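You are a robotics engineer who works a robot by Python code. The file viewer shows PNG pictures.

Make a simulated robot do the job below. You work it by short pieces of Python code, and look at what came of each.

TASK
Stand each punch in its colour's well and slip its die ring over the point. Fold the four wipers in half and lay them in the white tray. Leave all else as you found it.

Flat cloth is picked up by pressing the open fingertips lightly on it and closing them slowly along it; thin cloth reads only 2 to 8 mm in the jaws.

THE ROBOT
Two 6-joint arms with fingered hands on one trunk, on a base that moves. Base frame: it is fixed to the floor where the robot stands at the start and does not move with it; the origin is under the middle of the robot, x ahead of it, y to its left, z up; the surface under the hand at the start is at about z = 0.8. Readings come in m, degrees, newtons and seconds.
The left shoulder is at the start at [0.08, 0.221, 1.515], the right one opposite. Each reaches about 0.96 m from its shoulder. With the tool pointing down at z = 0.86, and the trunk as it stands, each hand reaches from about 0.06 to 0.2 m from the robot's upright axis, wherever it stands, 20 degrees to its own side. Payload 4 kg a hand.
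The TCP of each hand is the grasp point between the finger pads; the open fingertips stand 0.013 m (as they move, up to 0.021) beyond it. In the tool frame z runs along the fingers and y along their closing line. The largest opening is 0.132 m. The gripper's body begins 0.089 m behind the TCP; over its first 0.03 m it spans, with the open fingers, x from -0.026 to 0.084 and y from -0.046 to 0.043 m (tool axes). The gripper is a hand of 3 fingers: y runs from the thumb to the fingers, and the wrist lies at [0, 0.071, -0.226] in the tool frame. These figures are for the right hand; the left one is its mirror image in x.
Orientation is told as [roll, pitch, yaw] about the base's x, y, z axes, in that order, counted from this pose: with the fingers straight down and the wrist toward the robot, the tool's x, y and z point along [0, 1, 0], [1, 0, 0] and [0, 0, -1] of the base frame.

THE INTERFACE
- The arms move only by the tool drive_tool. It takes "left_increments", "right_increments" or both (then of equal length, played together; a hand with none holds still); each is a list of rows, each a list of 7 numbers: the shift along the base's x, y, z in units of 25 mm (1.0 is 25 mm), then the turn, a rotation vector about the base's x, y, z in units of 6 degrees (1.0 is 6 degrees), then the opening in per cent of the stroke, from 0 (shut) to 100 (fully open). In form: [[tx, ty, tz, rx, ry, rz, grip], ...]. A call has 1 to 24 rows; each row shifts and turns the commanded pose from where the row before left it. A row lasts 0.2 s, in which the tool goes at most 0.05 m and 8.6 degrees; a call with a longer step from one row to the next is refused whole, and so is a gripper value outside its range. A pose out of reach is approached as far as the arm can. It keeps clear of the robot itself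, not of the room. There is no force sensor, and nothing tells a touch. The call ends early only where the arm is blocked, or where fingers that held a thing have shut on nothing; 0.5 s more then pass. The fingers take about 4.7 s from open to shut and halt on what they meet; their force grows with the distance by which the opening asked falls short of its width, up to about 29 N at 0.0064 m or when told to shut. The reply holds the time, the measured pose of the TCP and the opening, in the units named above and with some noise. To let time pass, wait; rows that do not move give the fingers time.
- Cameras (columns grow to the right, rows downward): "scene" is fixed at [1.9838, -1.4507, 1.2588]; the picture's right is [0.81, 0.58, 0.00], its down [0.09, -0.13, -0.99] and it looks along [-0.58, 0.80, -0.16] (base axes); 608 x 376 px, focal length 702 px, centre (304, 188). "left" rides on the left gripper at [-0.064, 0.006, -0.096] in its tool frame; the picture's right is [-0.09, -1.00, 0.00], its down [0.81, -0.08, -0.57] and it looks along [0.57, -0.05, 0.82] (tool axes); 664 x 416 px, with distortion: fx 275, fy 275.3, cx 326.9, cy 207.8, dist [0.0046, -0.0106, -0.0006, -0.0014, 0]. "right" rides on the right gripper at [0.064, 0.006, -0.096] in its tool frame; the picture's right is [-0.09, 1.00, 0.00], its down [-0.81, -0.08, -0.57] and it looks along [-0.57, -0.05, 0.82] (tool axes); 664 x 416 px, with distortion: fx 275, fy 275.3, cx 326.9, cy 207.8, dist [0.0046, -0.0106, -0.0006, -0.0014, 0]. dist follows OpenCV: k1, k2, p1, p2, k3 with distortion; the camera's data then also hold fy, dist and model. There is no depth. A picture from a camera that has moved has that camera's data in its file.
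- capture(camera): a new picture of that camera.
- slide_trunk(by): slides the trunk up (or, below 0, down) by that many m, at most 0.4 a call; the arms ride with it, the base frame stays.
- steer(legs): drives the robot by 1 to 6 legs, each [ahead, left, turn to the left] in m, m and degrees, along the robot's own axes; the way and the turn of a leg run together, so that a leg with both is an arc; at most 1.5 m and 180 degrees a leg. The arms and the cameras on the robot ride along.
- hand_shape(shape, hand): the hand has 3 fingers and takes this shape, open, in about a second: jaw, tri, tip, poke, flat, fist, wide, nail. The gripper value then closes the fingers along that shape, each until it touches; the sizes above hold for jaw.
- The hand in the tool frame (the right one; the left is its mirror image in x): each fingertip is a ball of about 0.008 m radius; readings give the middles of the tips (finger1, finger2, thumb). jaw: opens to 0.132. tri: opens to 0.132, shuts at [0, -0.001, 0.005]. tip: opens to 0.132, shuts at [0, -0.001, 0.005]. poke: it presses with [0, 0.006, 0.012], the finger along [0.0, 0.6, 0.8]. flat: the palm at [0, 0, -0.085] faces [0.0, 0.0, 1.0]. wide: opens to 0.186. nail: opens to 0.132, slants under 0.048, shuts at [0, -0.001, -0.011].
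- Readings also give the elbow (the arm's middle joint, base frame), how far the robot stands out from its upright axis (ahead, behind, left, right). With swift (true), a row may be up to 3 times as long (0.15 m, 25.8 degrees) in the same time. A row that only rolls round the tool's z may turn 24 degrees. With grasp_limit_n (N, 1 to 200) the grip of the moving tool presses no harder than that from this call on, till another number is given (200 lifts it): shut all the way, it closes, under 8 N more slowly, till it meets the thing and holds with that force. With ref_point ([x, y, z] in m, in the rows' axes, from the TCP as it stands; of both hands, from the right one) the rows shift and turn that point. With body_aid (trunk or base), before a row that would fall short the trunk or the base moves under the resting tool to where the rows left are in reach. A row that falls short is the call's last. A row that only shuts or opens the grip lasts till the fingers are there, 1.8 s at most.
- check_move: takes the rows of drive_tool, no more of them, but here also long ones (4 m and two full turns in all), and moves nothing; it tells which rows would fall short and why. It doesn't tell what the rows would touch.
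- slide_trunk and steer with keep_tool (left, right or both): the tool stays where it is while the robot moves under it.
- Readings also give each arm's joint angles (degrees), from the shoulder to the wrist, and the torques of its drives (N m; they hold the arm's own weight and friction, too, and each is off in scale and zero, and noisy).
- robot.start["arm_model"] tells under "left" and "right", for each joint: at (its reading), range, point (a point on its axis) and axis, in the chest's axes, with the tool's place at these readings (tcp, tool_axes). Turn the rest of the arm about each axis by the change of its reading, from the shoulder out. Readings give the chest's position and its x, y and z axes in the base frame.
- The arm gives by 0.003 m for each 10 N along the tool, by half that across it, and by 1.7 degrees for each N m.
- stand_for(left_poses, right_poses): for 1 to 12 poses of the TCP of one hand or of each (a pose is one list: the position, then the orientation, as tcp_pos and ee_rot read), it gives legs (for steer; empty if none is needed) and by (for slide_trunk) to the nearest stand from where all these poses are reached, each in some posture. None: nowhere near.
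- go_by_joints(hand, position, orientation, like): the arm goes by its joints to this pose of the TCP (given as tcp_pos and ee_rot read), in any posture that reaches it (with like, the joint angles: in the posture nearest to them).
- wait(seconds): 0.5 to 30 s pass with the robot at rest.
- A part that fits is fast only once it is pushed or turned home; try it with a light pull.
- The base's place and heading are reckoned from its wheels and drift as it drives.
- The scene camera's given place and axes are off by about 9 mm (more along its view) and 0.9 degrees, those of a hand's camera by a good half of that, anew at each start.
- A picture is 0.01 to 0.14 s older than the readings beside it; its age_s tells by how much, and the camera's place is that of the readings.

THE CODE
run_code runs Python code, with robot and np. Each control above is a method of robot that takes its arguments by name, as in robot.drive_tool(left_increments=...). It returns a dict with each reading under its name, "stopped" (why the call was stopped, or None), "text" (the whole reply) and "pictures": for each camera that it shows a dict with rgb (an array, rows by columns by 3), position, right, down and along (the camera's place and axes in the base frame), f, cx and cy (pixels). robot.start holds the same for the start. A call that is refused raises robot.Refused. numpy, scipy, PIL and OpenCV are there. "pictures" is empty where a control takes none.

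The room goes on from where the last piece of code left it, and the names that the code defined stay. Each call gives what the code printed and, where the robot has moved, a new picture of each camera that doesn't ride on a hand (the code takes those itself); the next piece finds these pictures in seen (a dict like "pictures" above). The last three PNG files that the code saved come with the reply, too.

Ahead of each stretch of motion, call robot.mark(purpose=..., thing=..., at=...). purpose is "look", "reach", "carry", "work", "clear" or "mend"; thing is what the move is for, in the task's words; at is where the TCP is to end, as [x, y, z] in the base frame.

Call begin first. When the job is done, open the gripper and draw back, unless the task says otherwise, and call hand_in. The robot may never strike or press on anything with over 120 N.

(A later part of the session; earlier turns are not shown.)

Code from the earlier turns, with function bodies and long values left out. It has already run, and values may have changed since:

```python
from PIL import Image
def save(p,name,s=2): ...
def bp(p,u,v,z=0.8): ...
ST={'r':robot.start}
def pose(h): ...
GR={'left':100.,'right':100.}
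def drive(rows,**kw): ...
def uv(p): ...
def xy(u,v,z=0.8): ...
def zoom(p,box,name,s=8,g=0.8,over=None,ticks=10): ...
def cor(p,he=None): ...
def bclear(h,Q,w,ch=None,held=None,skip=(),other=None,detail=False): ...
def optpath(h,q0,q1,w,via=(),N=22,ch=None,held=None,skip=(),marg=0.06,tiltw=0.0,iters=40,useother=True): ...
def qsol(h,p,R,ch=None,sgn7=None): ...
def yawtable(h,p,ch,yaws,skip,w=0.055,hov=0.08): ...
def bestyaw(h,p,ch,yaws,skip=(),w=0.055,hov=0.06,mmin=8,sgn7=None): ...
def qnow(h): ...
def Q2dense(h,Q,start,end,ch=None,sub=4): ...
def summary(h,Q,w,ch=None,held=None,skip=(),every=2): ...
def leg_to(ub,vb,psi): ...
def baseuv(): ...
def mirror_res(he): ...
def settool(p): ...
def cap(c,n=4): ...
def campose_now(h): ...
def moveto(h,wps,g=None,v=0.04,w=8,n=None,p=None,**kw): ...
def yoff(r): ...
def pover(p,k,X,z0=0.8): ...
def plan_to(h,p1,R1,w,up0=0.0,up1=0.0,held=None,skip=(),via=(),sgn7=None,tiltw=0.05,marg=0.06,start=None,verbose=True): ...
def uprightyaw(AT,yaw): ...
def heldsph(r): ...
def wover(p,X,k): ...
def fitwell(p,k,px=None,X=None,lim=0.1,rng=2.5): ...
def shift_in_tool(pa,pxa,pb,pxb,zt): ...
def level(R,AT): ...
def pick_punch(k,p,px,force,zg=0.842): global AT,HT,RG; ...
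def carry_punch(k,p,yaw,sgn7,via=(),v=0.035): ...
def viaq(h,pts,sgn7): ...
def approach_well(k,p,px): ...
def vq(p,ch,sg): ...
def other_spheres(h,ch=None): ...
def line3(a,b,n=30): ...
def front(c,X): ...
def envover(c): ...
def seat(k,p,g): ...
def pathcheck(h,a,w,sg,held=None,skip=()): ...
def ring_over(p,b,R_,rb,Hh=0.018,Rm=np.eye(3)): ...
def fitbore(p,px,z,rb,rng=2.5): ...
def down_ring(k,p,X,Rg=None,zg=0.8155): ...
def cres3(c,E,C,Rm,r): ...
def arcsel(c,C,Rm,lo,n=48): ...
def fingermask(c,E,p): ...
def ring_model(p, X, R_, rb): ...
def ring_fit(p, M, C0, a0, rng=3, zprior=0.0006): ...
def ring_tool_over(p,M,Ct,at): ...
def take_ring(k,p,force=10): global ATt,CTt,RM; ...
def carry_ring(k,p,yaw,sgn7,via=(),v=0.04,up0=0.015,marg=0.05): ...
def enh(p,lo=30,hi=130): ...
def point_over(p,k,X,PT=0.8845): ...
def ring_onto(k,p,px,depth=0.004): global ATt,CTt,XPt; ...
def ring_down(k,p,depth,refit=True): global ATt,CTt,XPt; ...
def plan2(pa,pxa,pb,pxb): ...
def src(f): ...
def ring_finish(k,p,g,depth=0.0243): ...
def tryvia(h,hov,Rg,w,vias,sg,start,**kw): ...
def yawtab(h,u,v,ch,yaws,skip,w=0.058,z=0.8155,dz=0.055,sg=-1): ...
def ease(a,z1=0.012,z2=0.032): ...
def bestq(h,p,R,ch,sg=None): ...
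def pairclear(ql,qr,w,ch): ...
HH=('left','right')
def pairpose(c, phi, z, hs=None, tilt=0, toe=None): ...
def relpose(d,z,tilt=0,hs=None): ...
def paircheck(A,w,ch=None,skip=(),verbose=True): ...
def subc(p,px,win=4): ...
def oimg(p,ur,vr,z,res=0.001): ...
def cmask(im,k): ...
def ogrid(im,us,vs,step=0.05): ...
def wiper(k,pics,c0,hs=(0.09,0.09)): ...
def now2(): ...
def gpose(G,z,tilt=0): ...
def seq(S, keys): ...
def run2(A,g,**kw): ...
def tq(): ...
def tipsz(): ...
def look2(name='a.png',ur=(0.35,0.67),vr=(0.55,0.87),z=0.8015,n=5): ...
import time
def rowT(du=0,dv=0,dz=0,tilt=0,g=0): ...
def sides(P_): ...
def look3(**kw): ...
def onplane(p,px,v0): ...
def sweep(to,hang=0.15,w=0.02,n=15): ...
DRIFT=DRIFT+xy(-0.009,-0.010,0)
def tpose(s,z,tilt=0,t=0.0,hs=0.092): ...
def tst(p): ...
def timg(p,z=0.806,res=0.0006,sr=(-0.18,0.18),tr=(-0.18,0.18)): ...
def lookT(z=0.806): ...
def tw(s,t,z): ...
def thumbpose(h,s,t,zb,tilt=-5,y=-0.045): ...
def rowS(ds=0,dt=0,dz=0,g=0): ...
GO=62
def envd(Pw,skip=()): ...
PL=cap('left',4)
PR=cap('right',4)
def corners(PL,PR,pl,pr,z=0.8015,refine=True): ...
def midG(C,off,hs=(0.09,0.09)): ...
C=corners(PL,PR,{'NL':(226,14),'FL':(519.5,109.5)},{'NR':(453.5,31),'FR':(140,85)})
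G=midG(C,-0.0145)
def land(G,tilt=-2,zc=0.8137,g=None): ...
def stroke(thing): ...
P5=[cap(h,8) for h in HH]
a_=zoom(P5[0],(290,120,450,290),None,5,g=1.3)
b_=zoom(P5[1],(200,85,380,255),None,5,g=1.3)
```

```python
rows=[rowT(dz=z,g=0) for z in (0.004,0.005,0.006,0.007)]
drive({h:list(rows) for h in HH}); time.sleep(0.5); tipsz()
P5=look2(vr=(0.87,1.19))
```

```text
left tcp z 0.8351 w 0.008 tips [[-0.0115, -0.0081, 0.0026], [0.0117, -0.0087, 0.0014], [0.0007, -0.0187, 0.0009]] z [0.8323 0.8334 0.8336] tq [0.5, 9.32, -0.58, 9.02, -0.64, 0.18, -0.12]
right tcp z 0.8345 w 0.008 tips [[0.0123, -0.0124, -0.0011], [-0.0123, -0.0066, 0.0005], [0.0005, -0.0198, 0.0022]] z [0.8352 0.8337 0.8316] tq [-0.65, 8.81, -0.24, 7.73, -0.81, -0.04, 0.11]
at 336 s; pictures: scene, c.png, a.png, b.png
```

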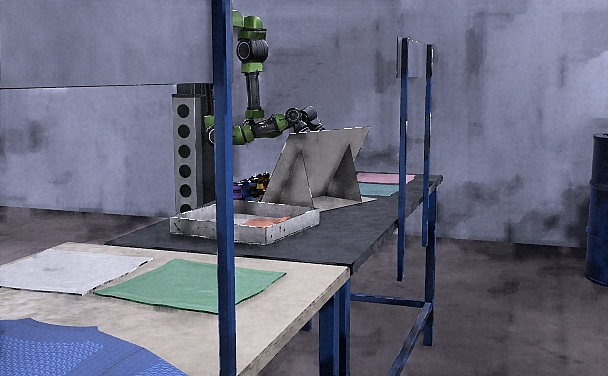

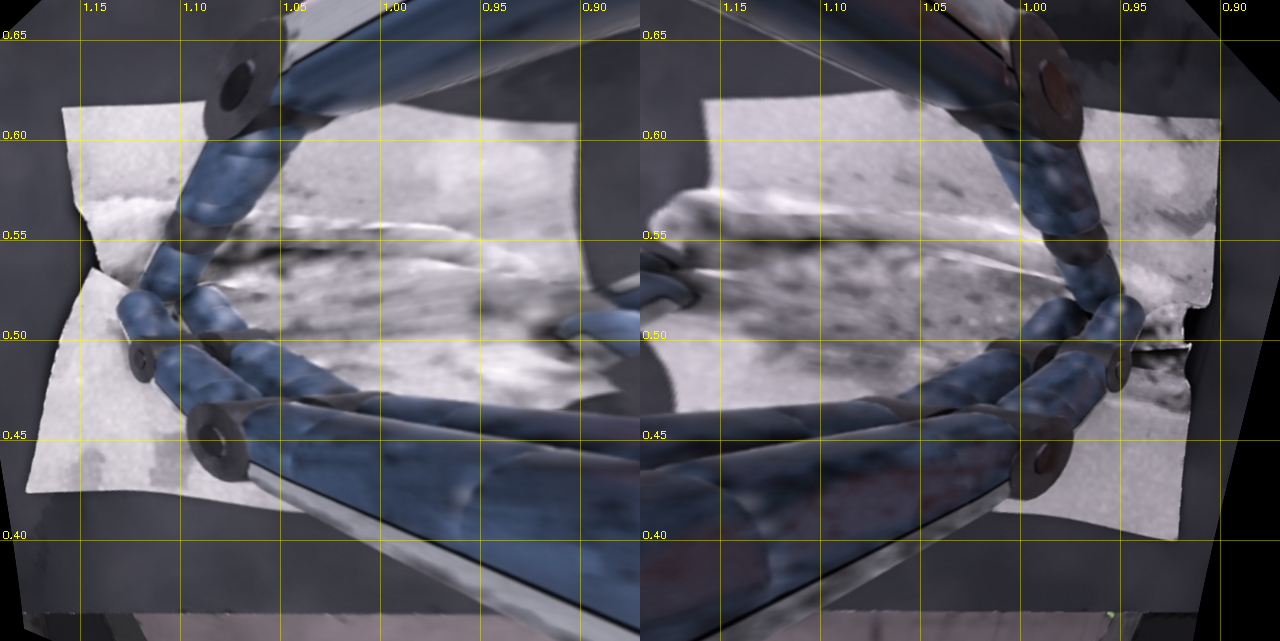

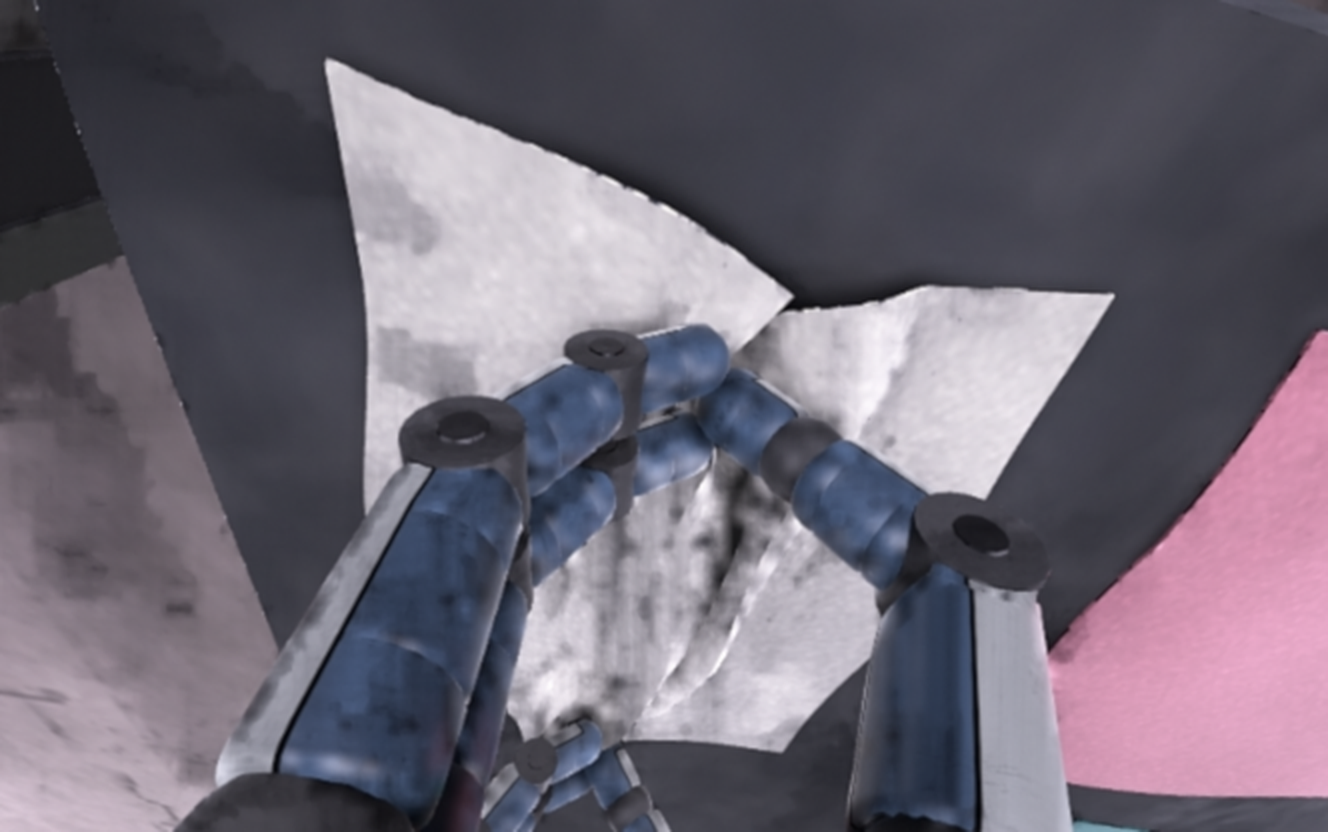

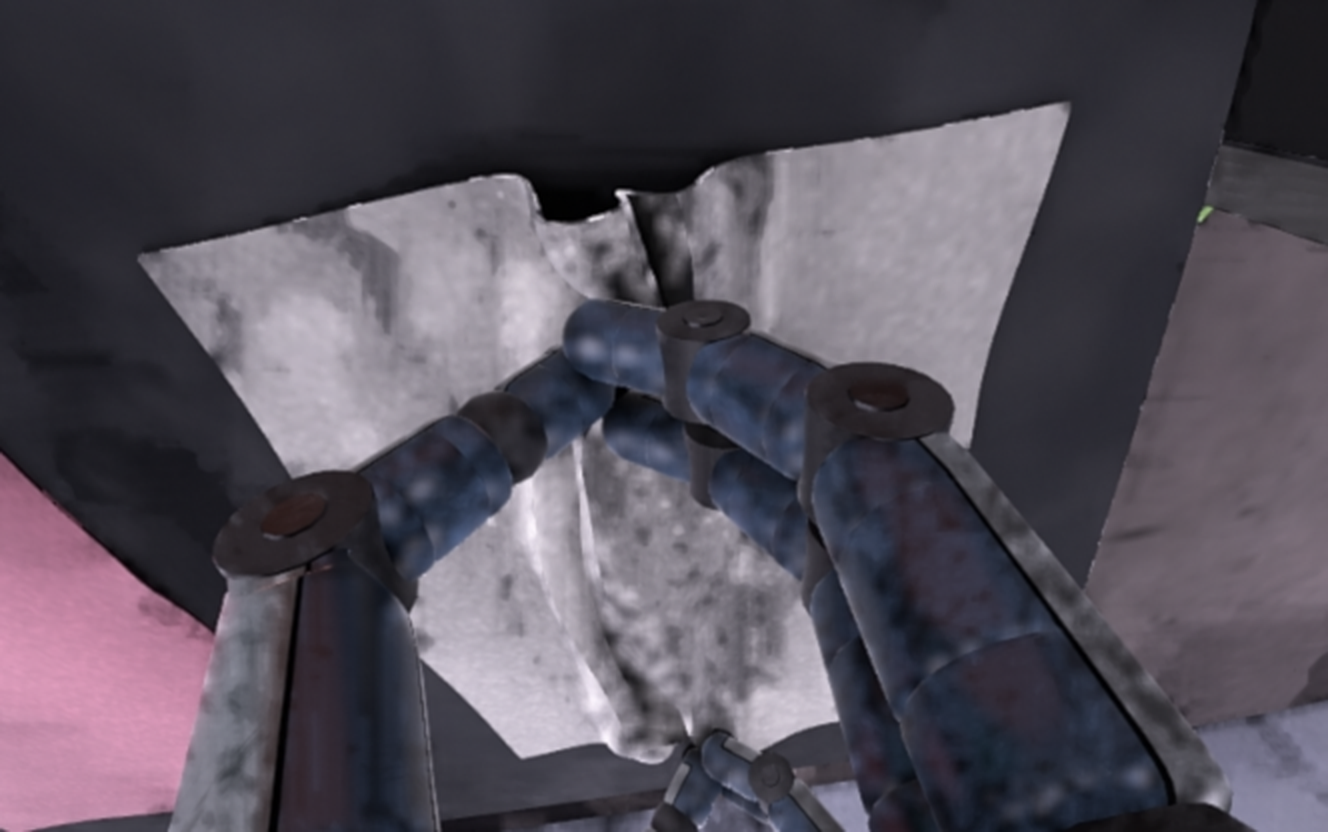

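```python
robot.mark(purpose='mend',thing='white wiper',at=(xy(0.525,1.125,0.8125)+DRIFT).tolist())
drive({'left':[rowT(g=20),rowT(du=0.008,dz=0.002,tilt=0.5,g=50),rowT(du=0.008,dz=0.002,tilt=0.5,g=50),rowT(g=50)]}); time.sleep(0.5); tipsz()
P5=look2(vr=(0.87,1.19))
```

```text
left tcp z 0.8389 w 0.0651 tips [[-0.0118, 0.0415, 0.0044], [0.012, 0.0413, 0.0044], [0.0, -0.0416, 0.0041]] z [0.8351 0.8352 0.8341] tq [-0.61, 10.25, -0.46, 8.89, -0.35, 0.31, 0.11]
right tcp z 0.8344 w 0.008 tips [[0.0123, -0.0124, -0.0011], [-0.0123, -0.0066, 0.0005], [0.0003, -0.0193, 0.0021]] z [0.8351 0.8336 0.8316] tq [-0.76, 8.06, -0.2, 7.85, -0.44, 0.33, 0.22]
at 338 s; pictures: scene, c.png, a.png, b.png
```

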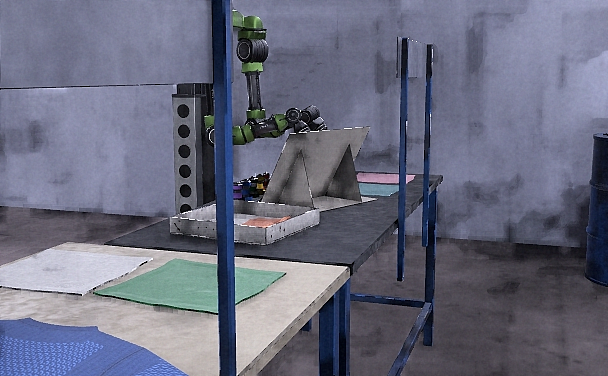

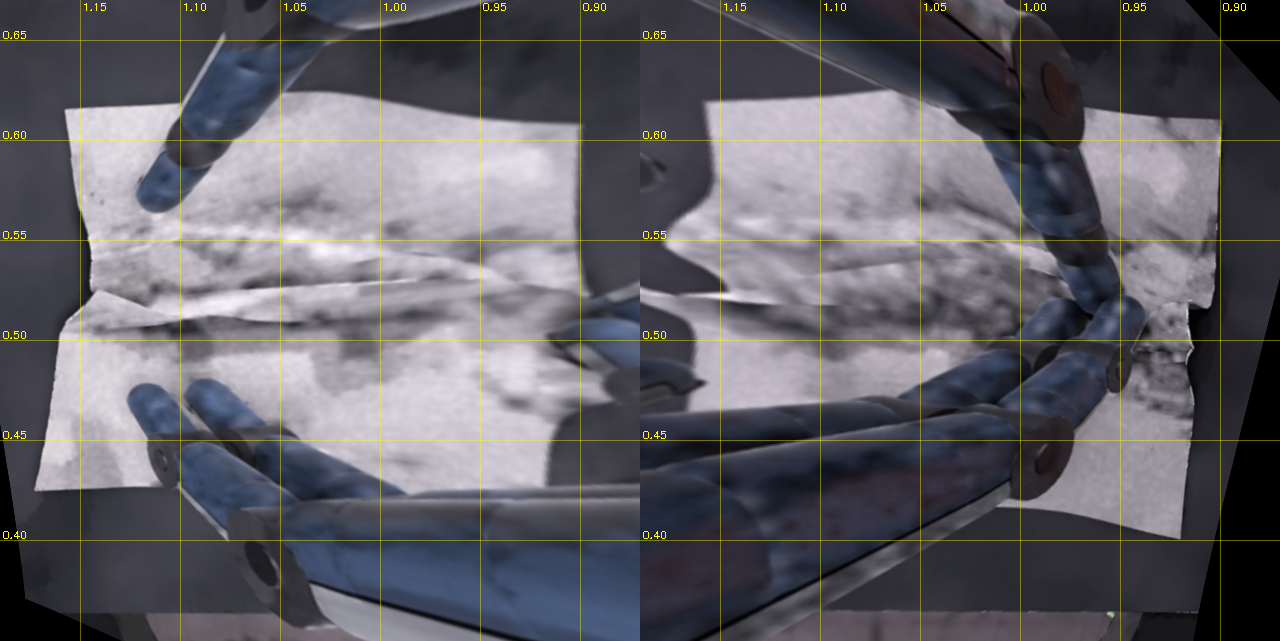

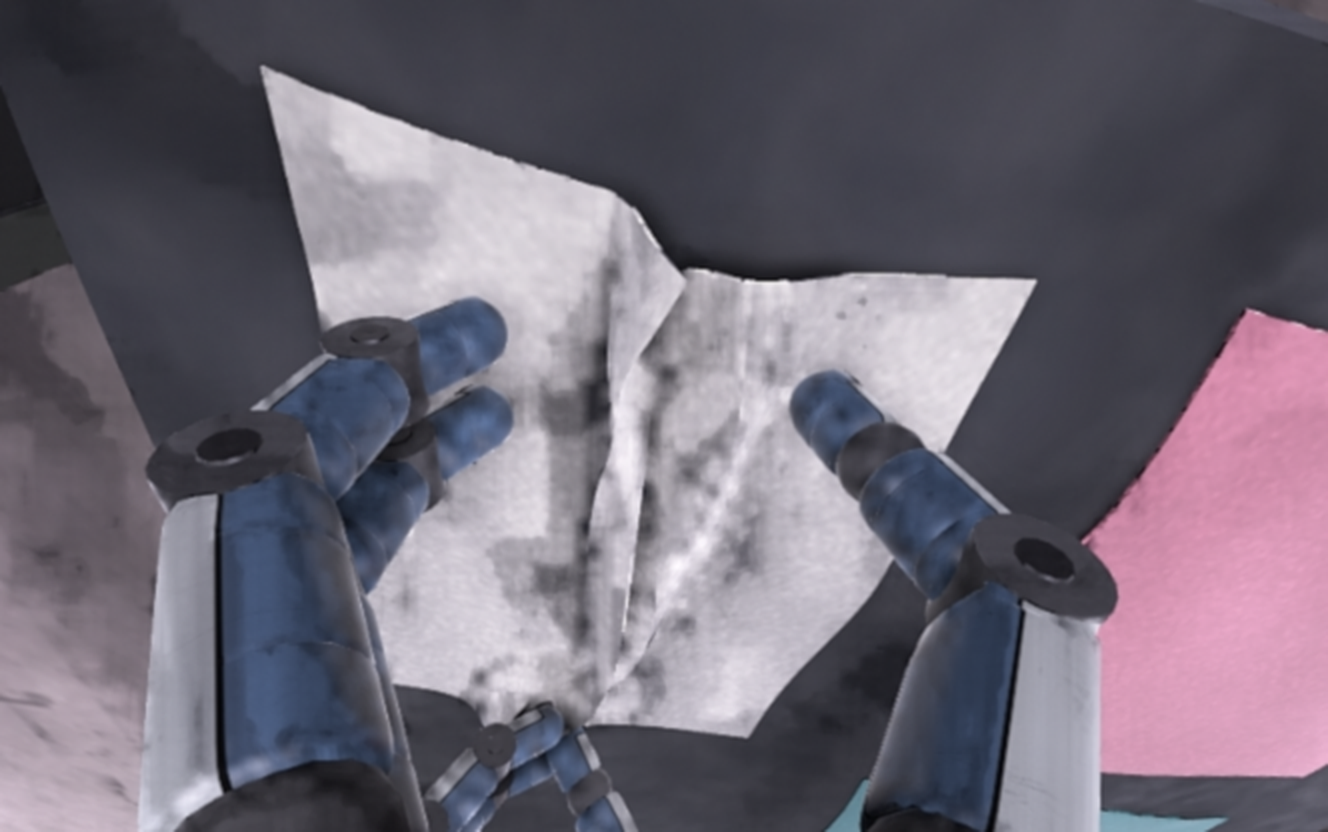

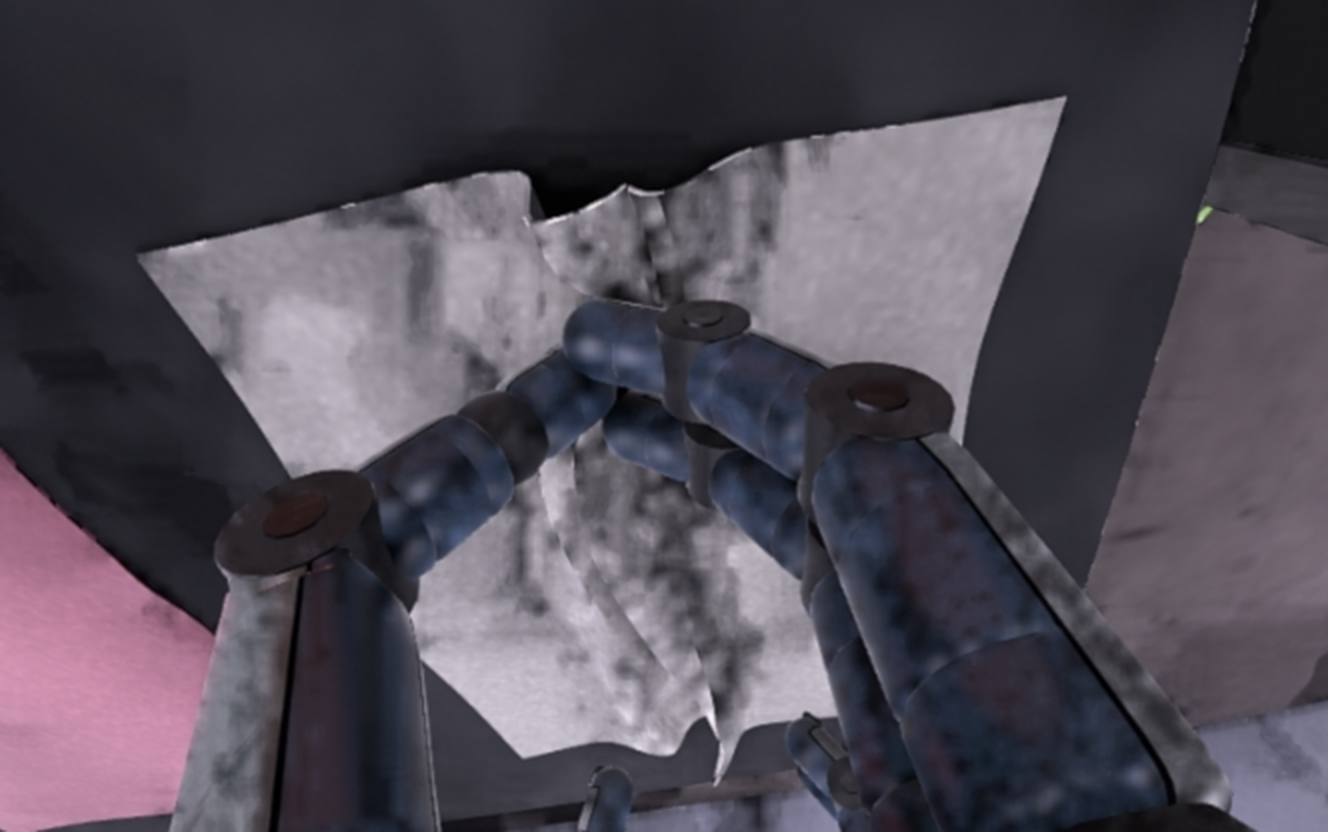

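```python
P_=look2(ur=(0.36,0.68),vr=(0.87,1.19)); tipsz()
for h in HH: print(h, uv(pose(h)[0]-DRIFT), pose(h)[1].round(3))
```

```text
left tcp z 0.8389 w 0.0651 tips [[-0.0118, 0.0415, 0.0044], [0.012, 0.0413, 0.0044], [0.0, -0.0416, 0.0041]] z [0.8351 0.8352 0.8341] tq [-0.61, 10.25, -0.46, 8.89, -0.35, 0.31, 0.11]
right tcp z 0.8344 w 0.008 tips [[0.0123, -0.0124, -0.0011], [-0.0123, -0.0066, 0.0005], [0.0003, -0.0193, 0.0021]] z [0.8351 0.8336 0.8316] tq [-0.76, 8.06, -0.2, 7.85, -0.44, 0.33, 0.22]
left [0.5204 1.1252 0.8389] [[ 0.363 -0.932 -0.014]
 [-0.932 -0.363 -0.007]
 [ 0.002  0.016 -1.   ]]
right [0.4943 0.9459 0.8344] [[ 0.131 -0.991 -0.035]
 [-0.991 -0.13  -0.012]
 [ 0.007  0.037 -0.999]]
at 338 s; pictures: c.png, a.png, b.png
```

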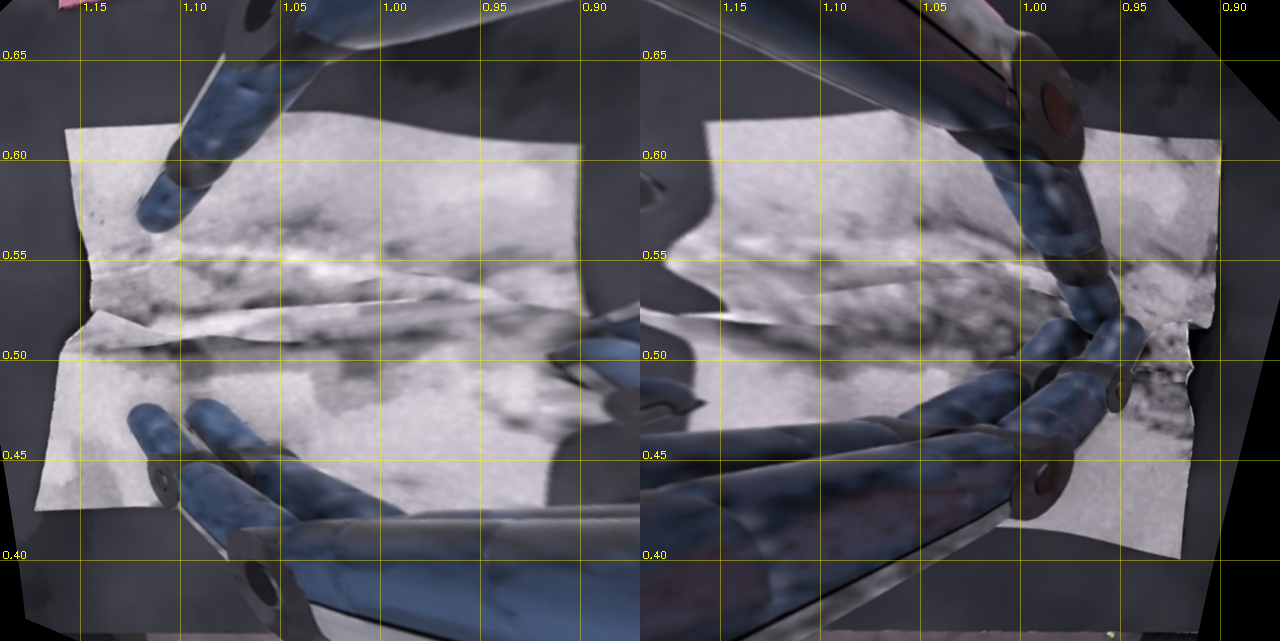

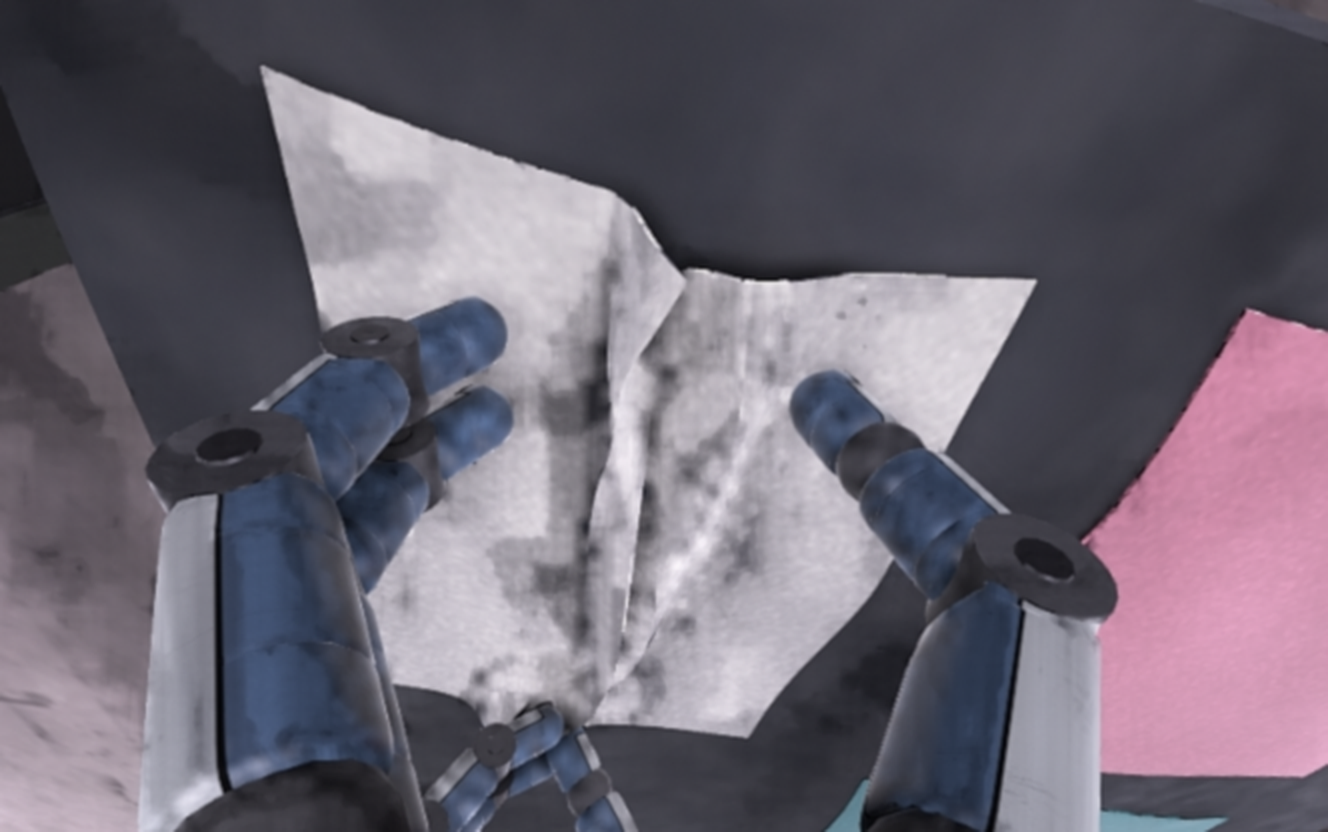

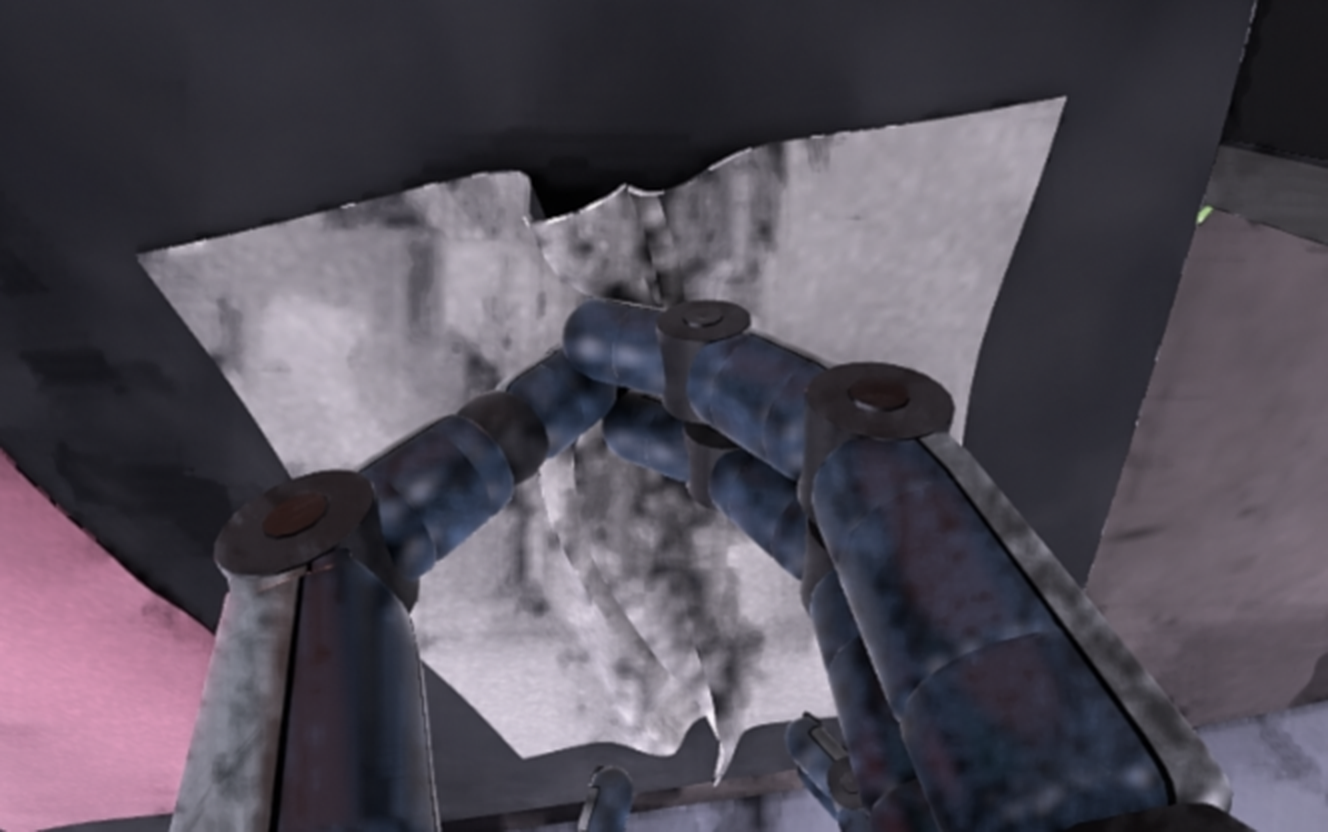

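```python
p,R=pose('left'); robot.mark(purpose='mend',thing='white wiper',at=(xy(0.5245,1.125,0.8132)+DRIFT).tolist())
dzs=[-0.012,-0.007,-0.0035,-0.002,-0.0008]
rows=[rowT(du=0.004 if i==0 else 0,dz=d,g=50) for i,d in enumerate(dzs)]
print(GR, sum(dzs)+p[2])
drive({'left':rows}); tipsz()
```

```text
{'left': 50.0, 'right': 0.0} 0.8136
left tcp z 0.8146 w 0.0653 tips [[-0.0118, 0.0415, 0.0044], [0.012, 0.0413, 0.0044], [0.0, -0.0416, 0.0041]] z [0.8108 0.8108 0.8099] tq [-0.15, 8.56, -0.3, 8.16, -0.01, 0.35, 0.12]
right tcp z 0.8344 w 0.008 tips [[0.0123, -0.0124, -0.0011], [-0.0123, -0.0066, 0.0005], [0.0003, -0.0193, 0.0021]] z [0.8351 0.8336 0.8316] tq [-0.67, 9.3, -0.31, 7.47, -0.45, 0.33, 0.19]
at 339 s; pictures: scene
```

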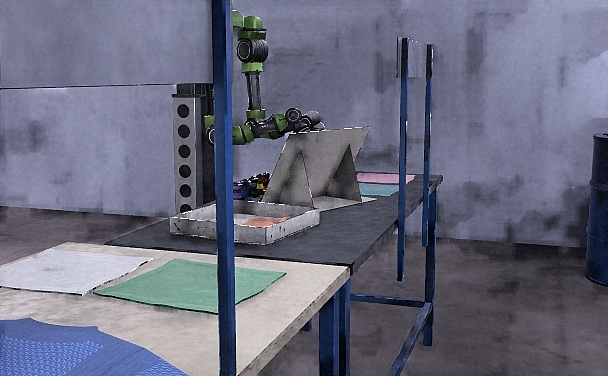

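```python
P_=look2(ur=(0.36,0.68),vr=(0.87,1.19))
import inspect
```

```text
at 339 s; pictures: c.png, a.png, b.png
```

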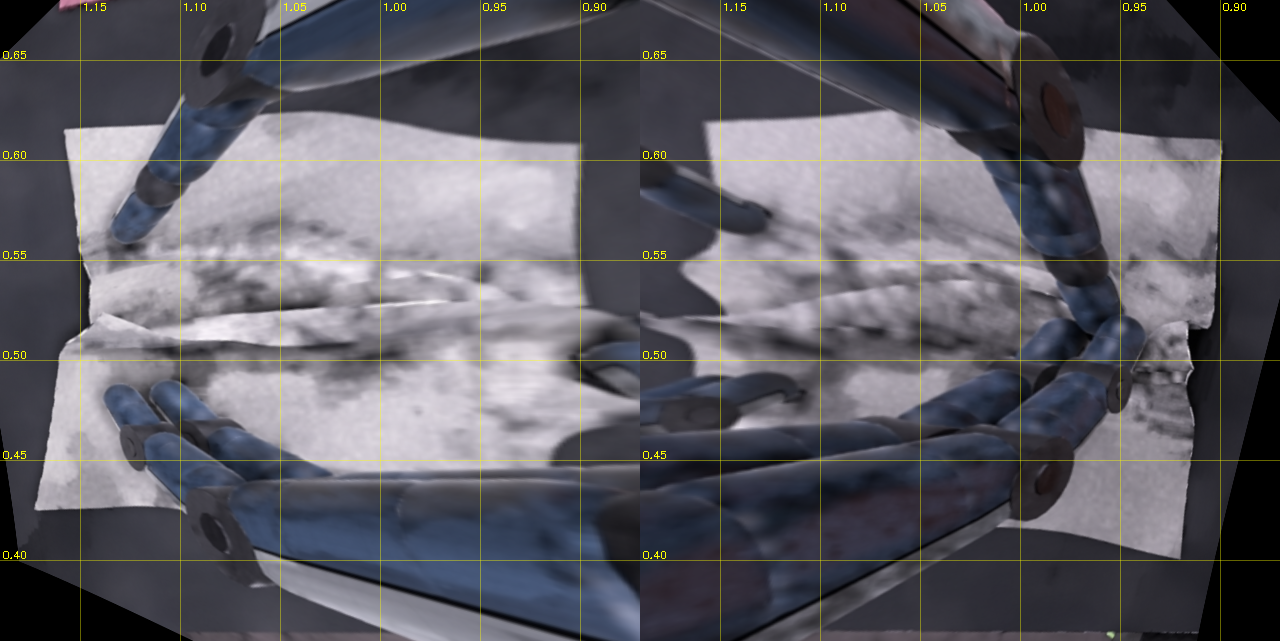

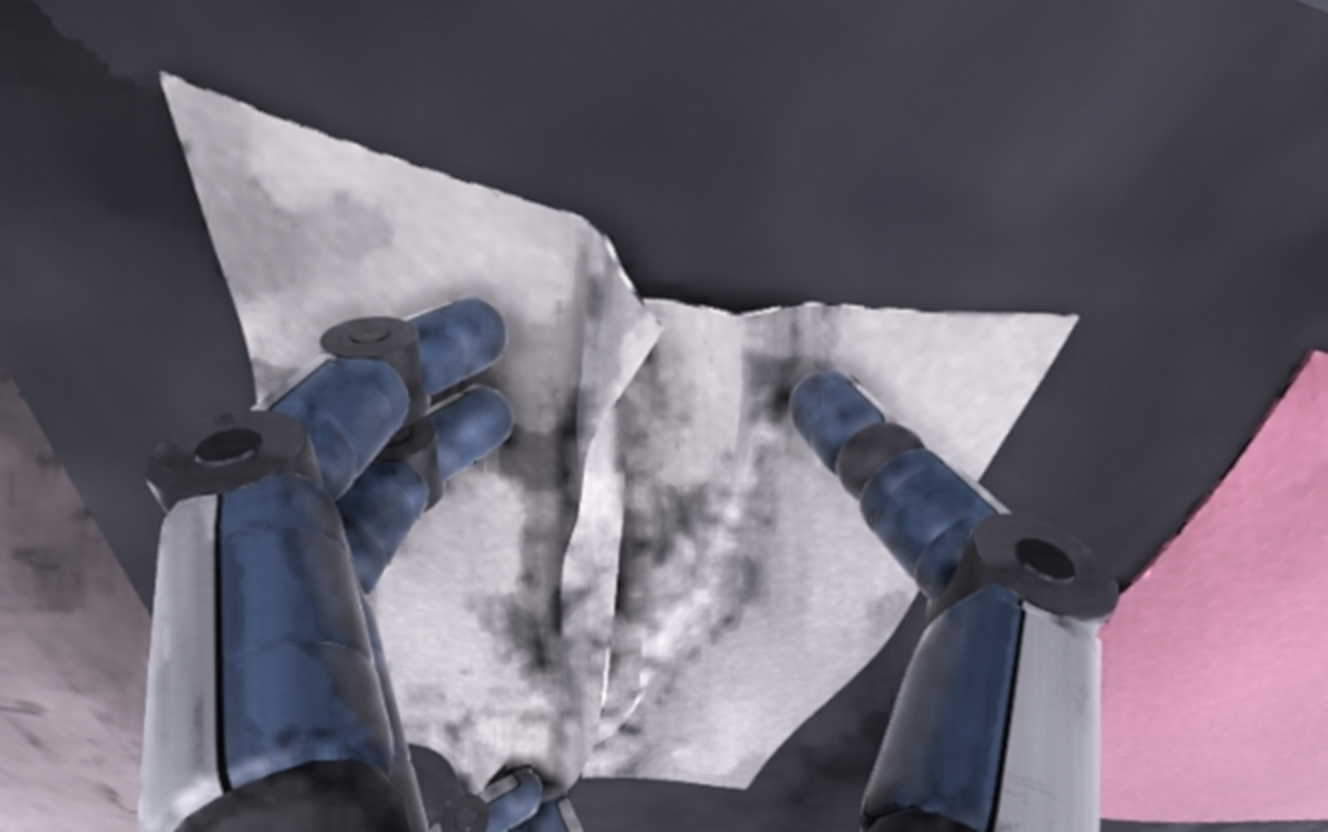

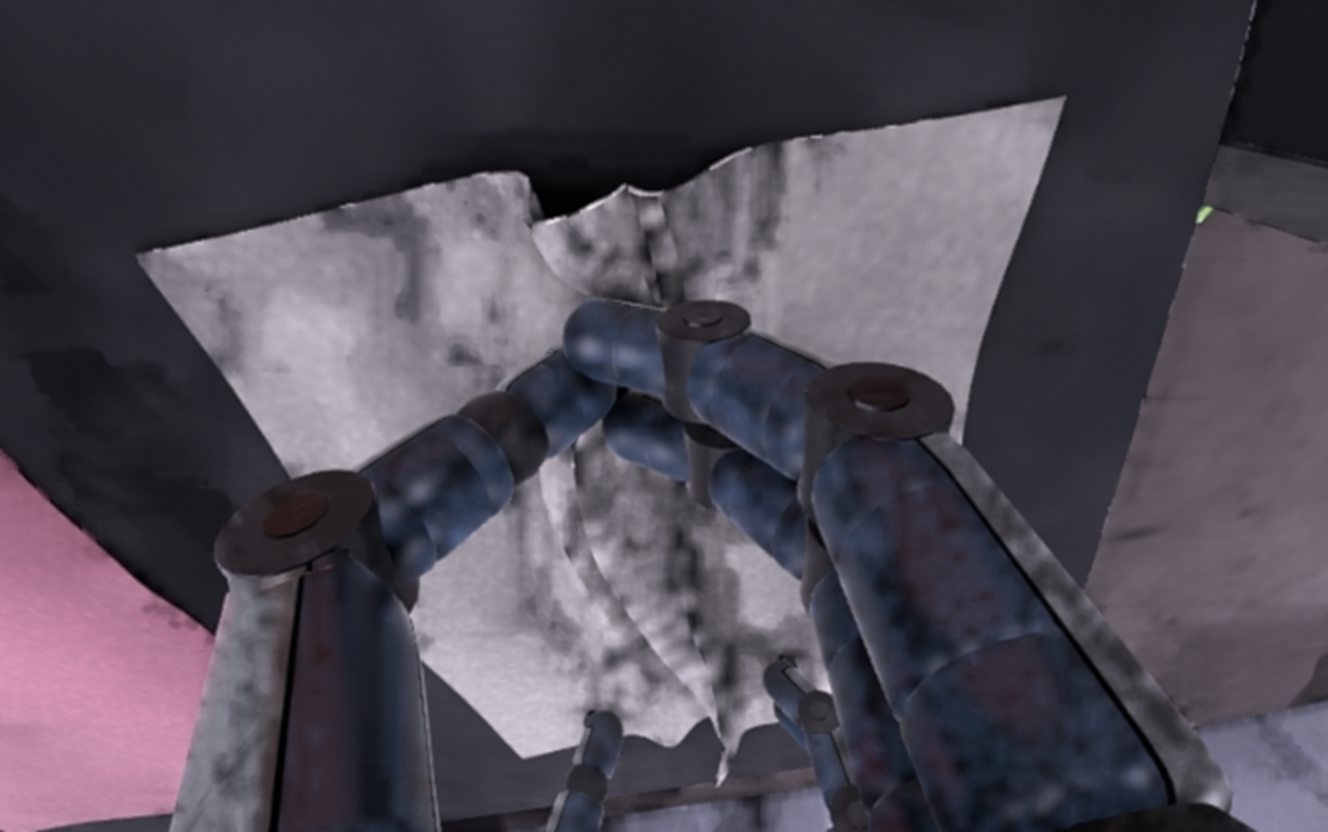

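```python
rows=[rowT(dz=-0.0004,g=0)]+[rowT(dz=-0.00025,g=0)]*4+[rowT(g=0)]*2
drive({'left':list(rows)},grasp_limit_n=20); time.sleep(0.5); tipsz()
P_=look2(ur=(0.36,0.68),vr=(0.87,1.19))
```

```text
left tcp z 0.8145 w 0.0099 tips [[-0.0119, 0.0189, 0.0047], [0.0123, 0.021, 0.0038], [-0.0004, 0.0006, 0.0012]] z [0.8101 0.8111 0.8133] tq [0.24, 8.08, -0.39, 6.34, -0.35, 0.15, 0.04]
right tcp z 0.8345 w 0.008 tips [[0.0123, -0.0124, -0.0011], [-0.0123, -0.0066, 0.0005], [0.0003, -0.0193, 0.0021]] z [0.8352 0.8337 0.8317] tq [-0.67, 9.18, -0.51, 7.33, -0.35, 0.34, 0.19]
at 344 s; pictures: scene, c.png, a.png, b.png
```

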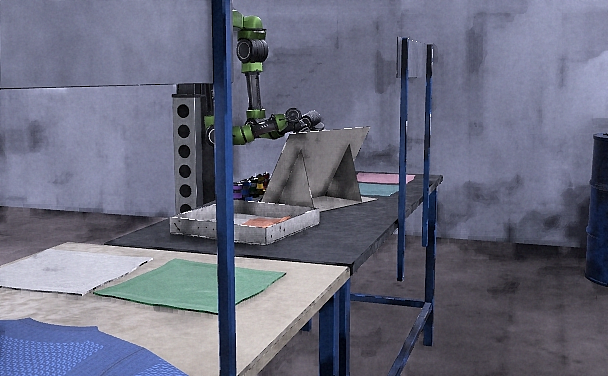

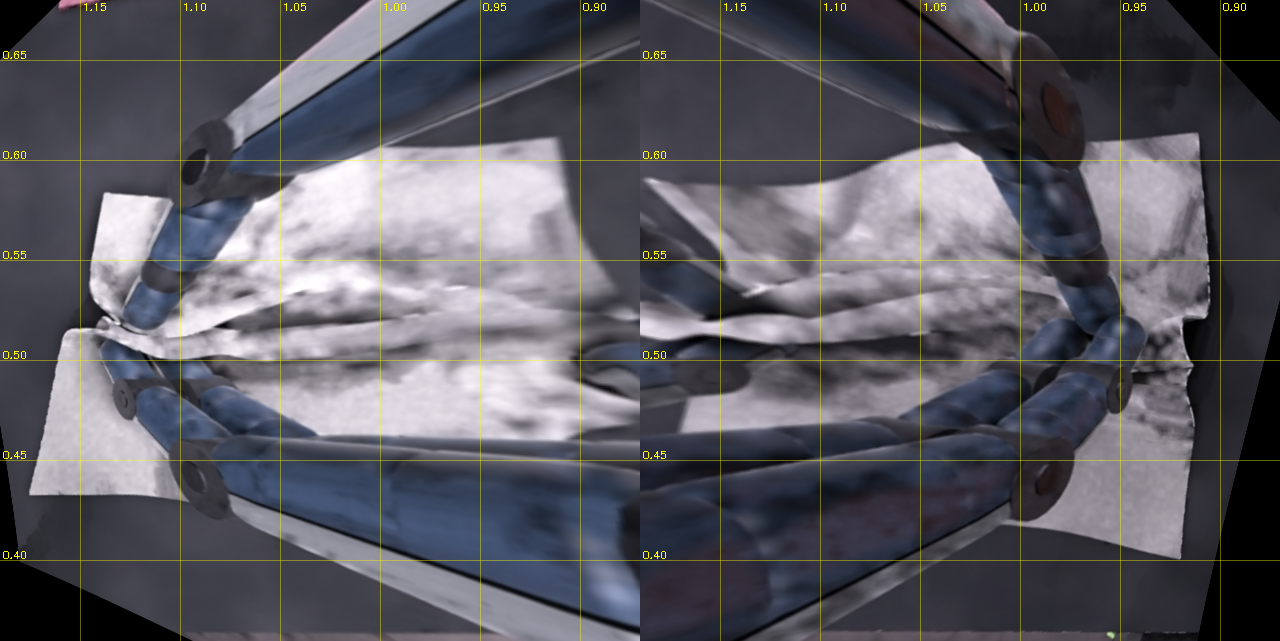

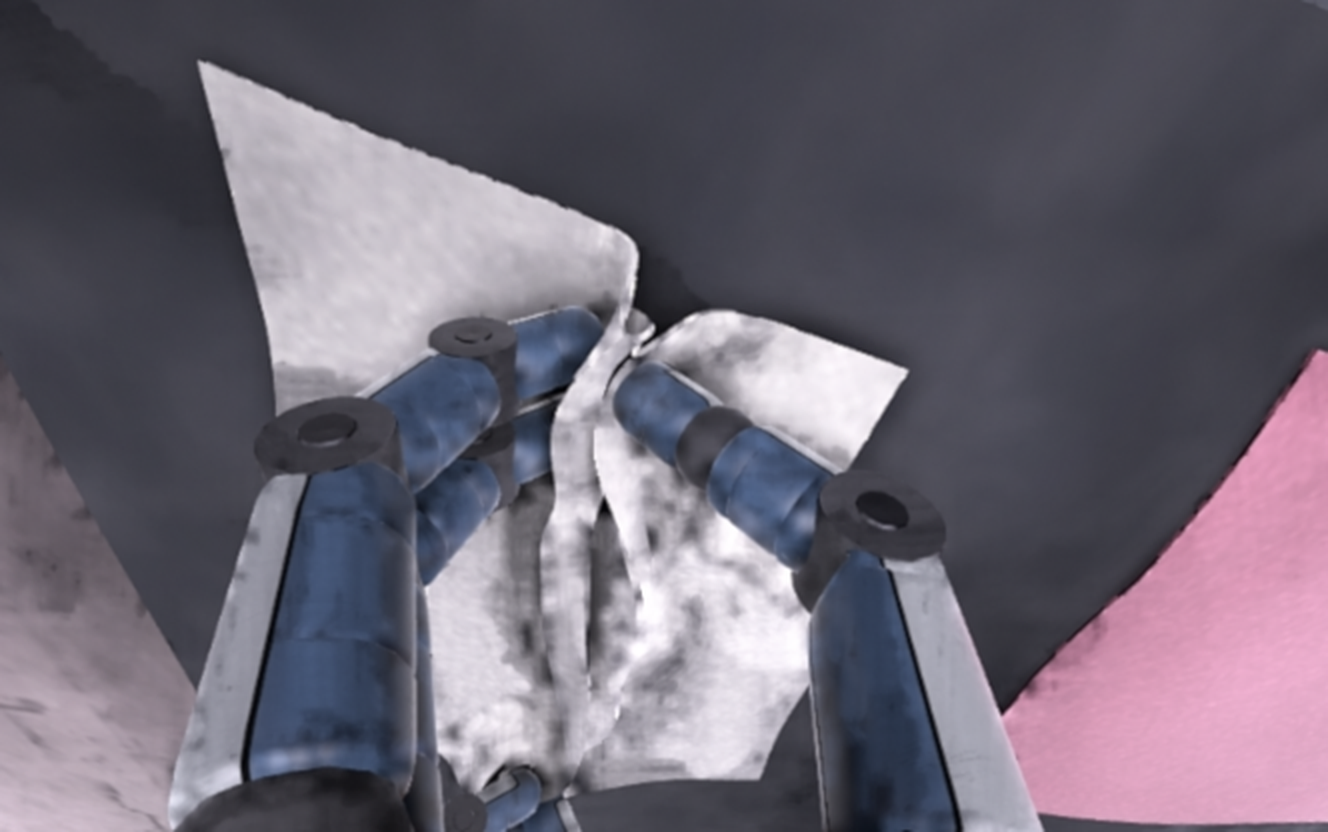

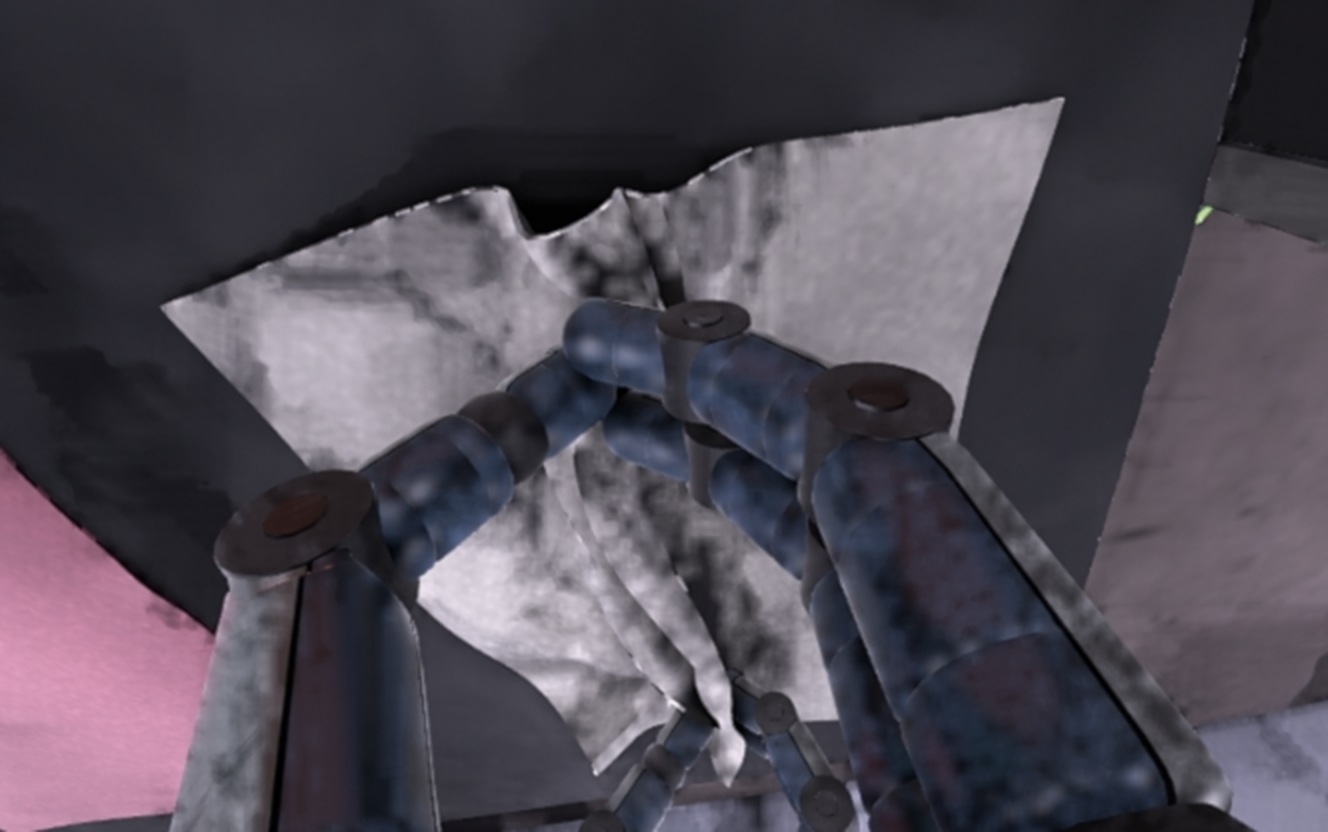

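```python
def pinchoff():
    o={}
    for h in HH:
        T_=np.array(ST['r'][h+'_fingertips']); o[h]=np.array([0,(T_[:2,1].mean()+T_[2,1])/2,0])
    return o
def off(T,o): return {h:(T[h][0]-T[h][1]@o[h],T[h][1]) for h in HH}
PO=pinchoff(); print(PO)
S=now2(); pin={h:uv(S[h][0]+S[h][1]@PO[h]-DRIFT) for h in HH}; print(pin)
G={'left':pin['left'][:2],'right':pin['right'][:2]}
hs=np.linalg.norm(G['left']-G['right'])/2; print(hs)
T1=off(gpose(G,0.845,0),PO); T2=off(gpose(G,0.93,4),PO); T3=off(relpose(0.485,1.065,12,hs=hs+0.001),PO)
A=seq(S,[(T1,3),(T2,4),(T3,4)]); paircheck(A,0.02,skip=['table'])
print([uv(T3[h][0]-DRIFT) for h in HH])
```

```text
{'left': array([0.    , 0.0103, 0.    ]), 'right': array([ 0.    , -0.0144,  0.    ])}
{'left': array([0.5138, 1.1248, 0.8145]), 'right': array([0.5102, 0.9438, 0.8342])}
0.09048194148830199
11 rows {'pair': 0.05, 'left': ((0.137, 'column', 'elbow'), 9.7, 3.9), 'right': ((0.127, 'column', 'elbow'), 8.5, 3.9)}
[array([0.5282, 1.1242, 1.0671]), array([0.5029, 0.9419, 1.062 ])]
at 344 s; pictures: none, as the robot has not moved
```

```python
robot.mark(purpose='carry',thing='white wiper',at=T3['right'][0].tolist())
run2(A,0); tipsz(); P_=[cap(h,4) for h in HH]; save(P_[0],'a.png'); save(P_[1],'b.png')
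```

```text
left tcp z 1.0649 w 0.0094 tips [[-0.0119, 0.0189, 0.0047], [0.012, 0.0203, 0.0037], [0.0007, 0.0037, 0.0001]] z [1.0561 1.0574 1.0641] tq [-0.26, 12.38, -0.61, 6.43, -0.42, 0.49, -0.04]
right tcp z 1.062 w 0.008 tips [[0.0123, -0.0124, -0.0011], [-0.0123, -0.0066, 0.0005], [0.0003, -0.0193, 0.0021]] z [1.0654 1.0632 1.064 ] tq [-0.66, 11.14, -0.44, 5.79, -0.36, 0.66, 0.16]
at 348 s; pictures: scene, a.png, b.png
```

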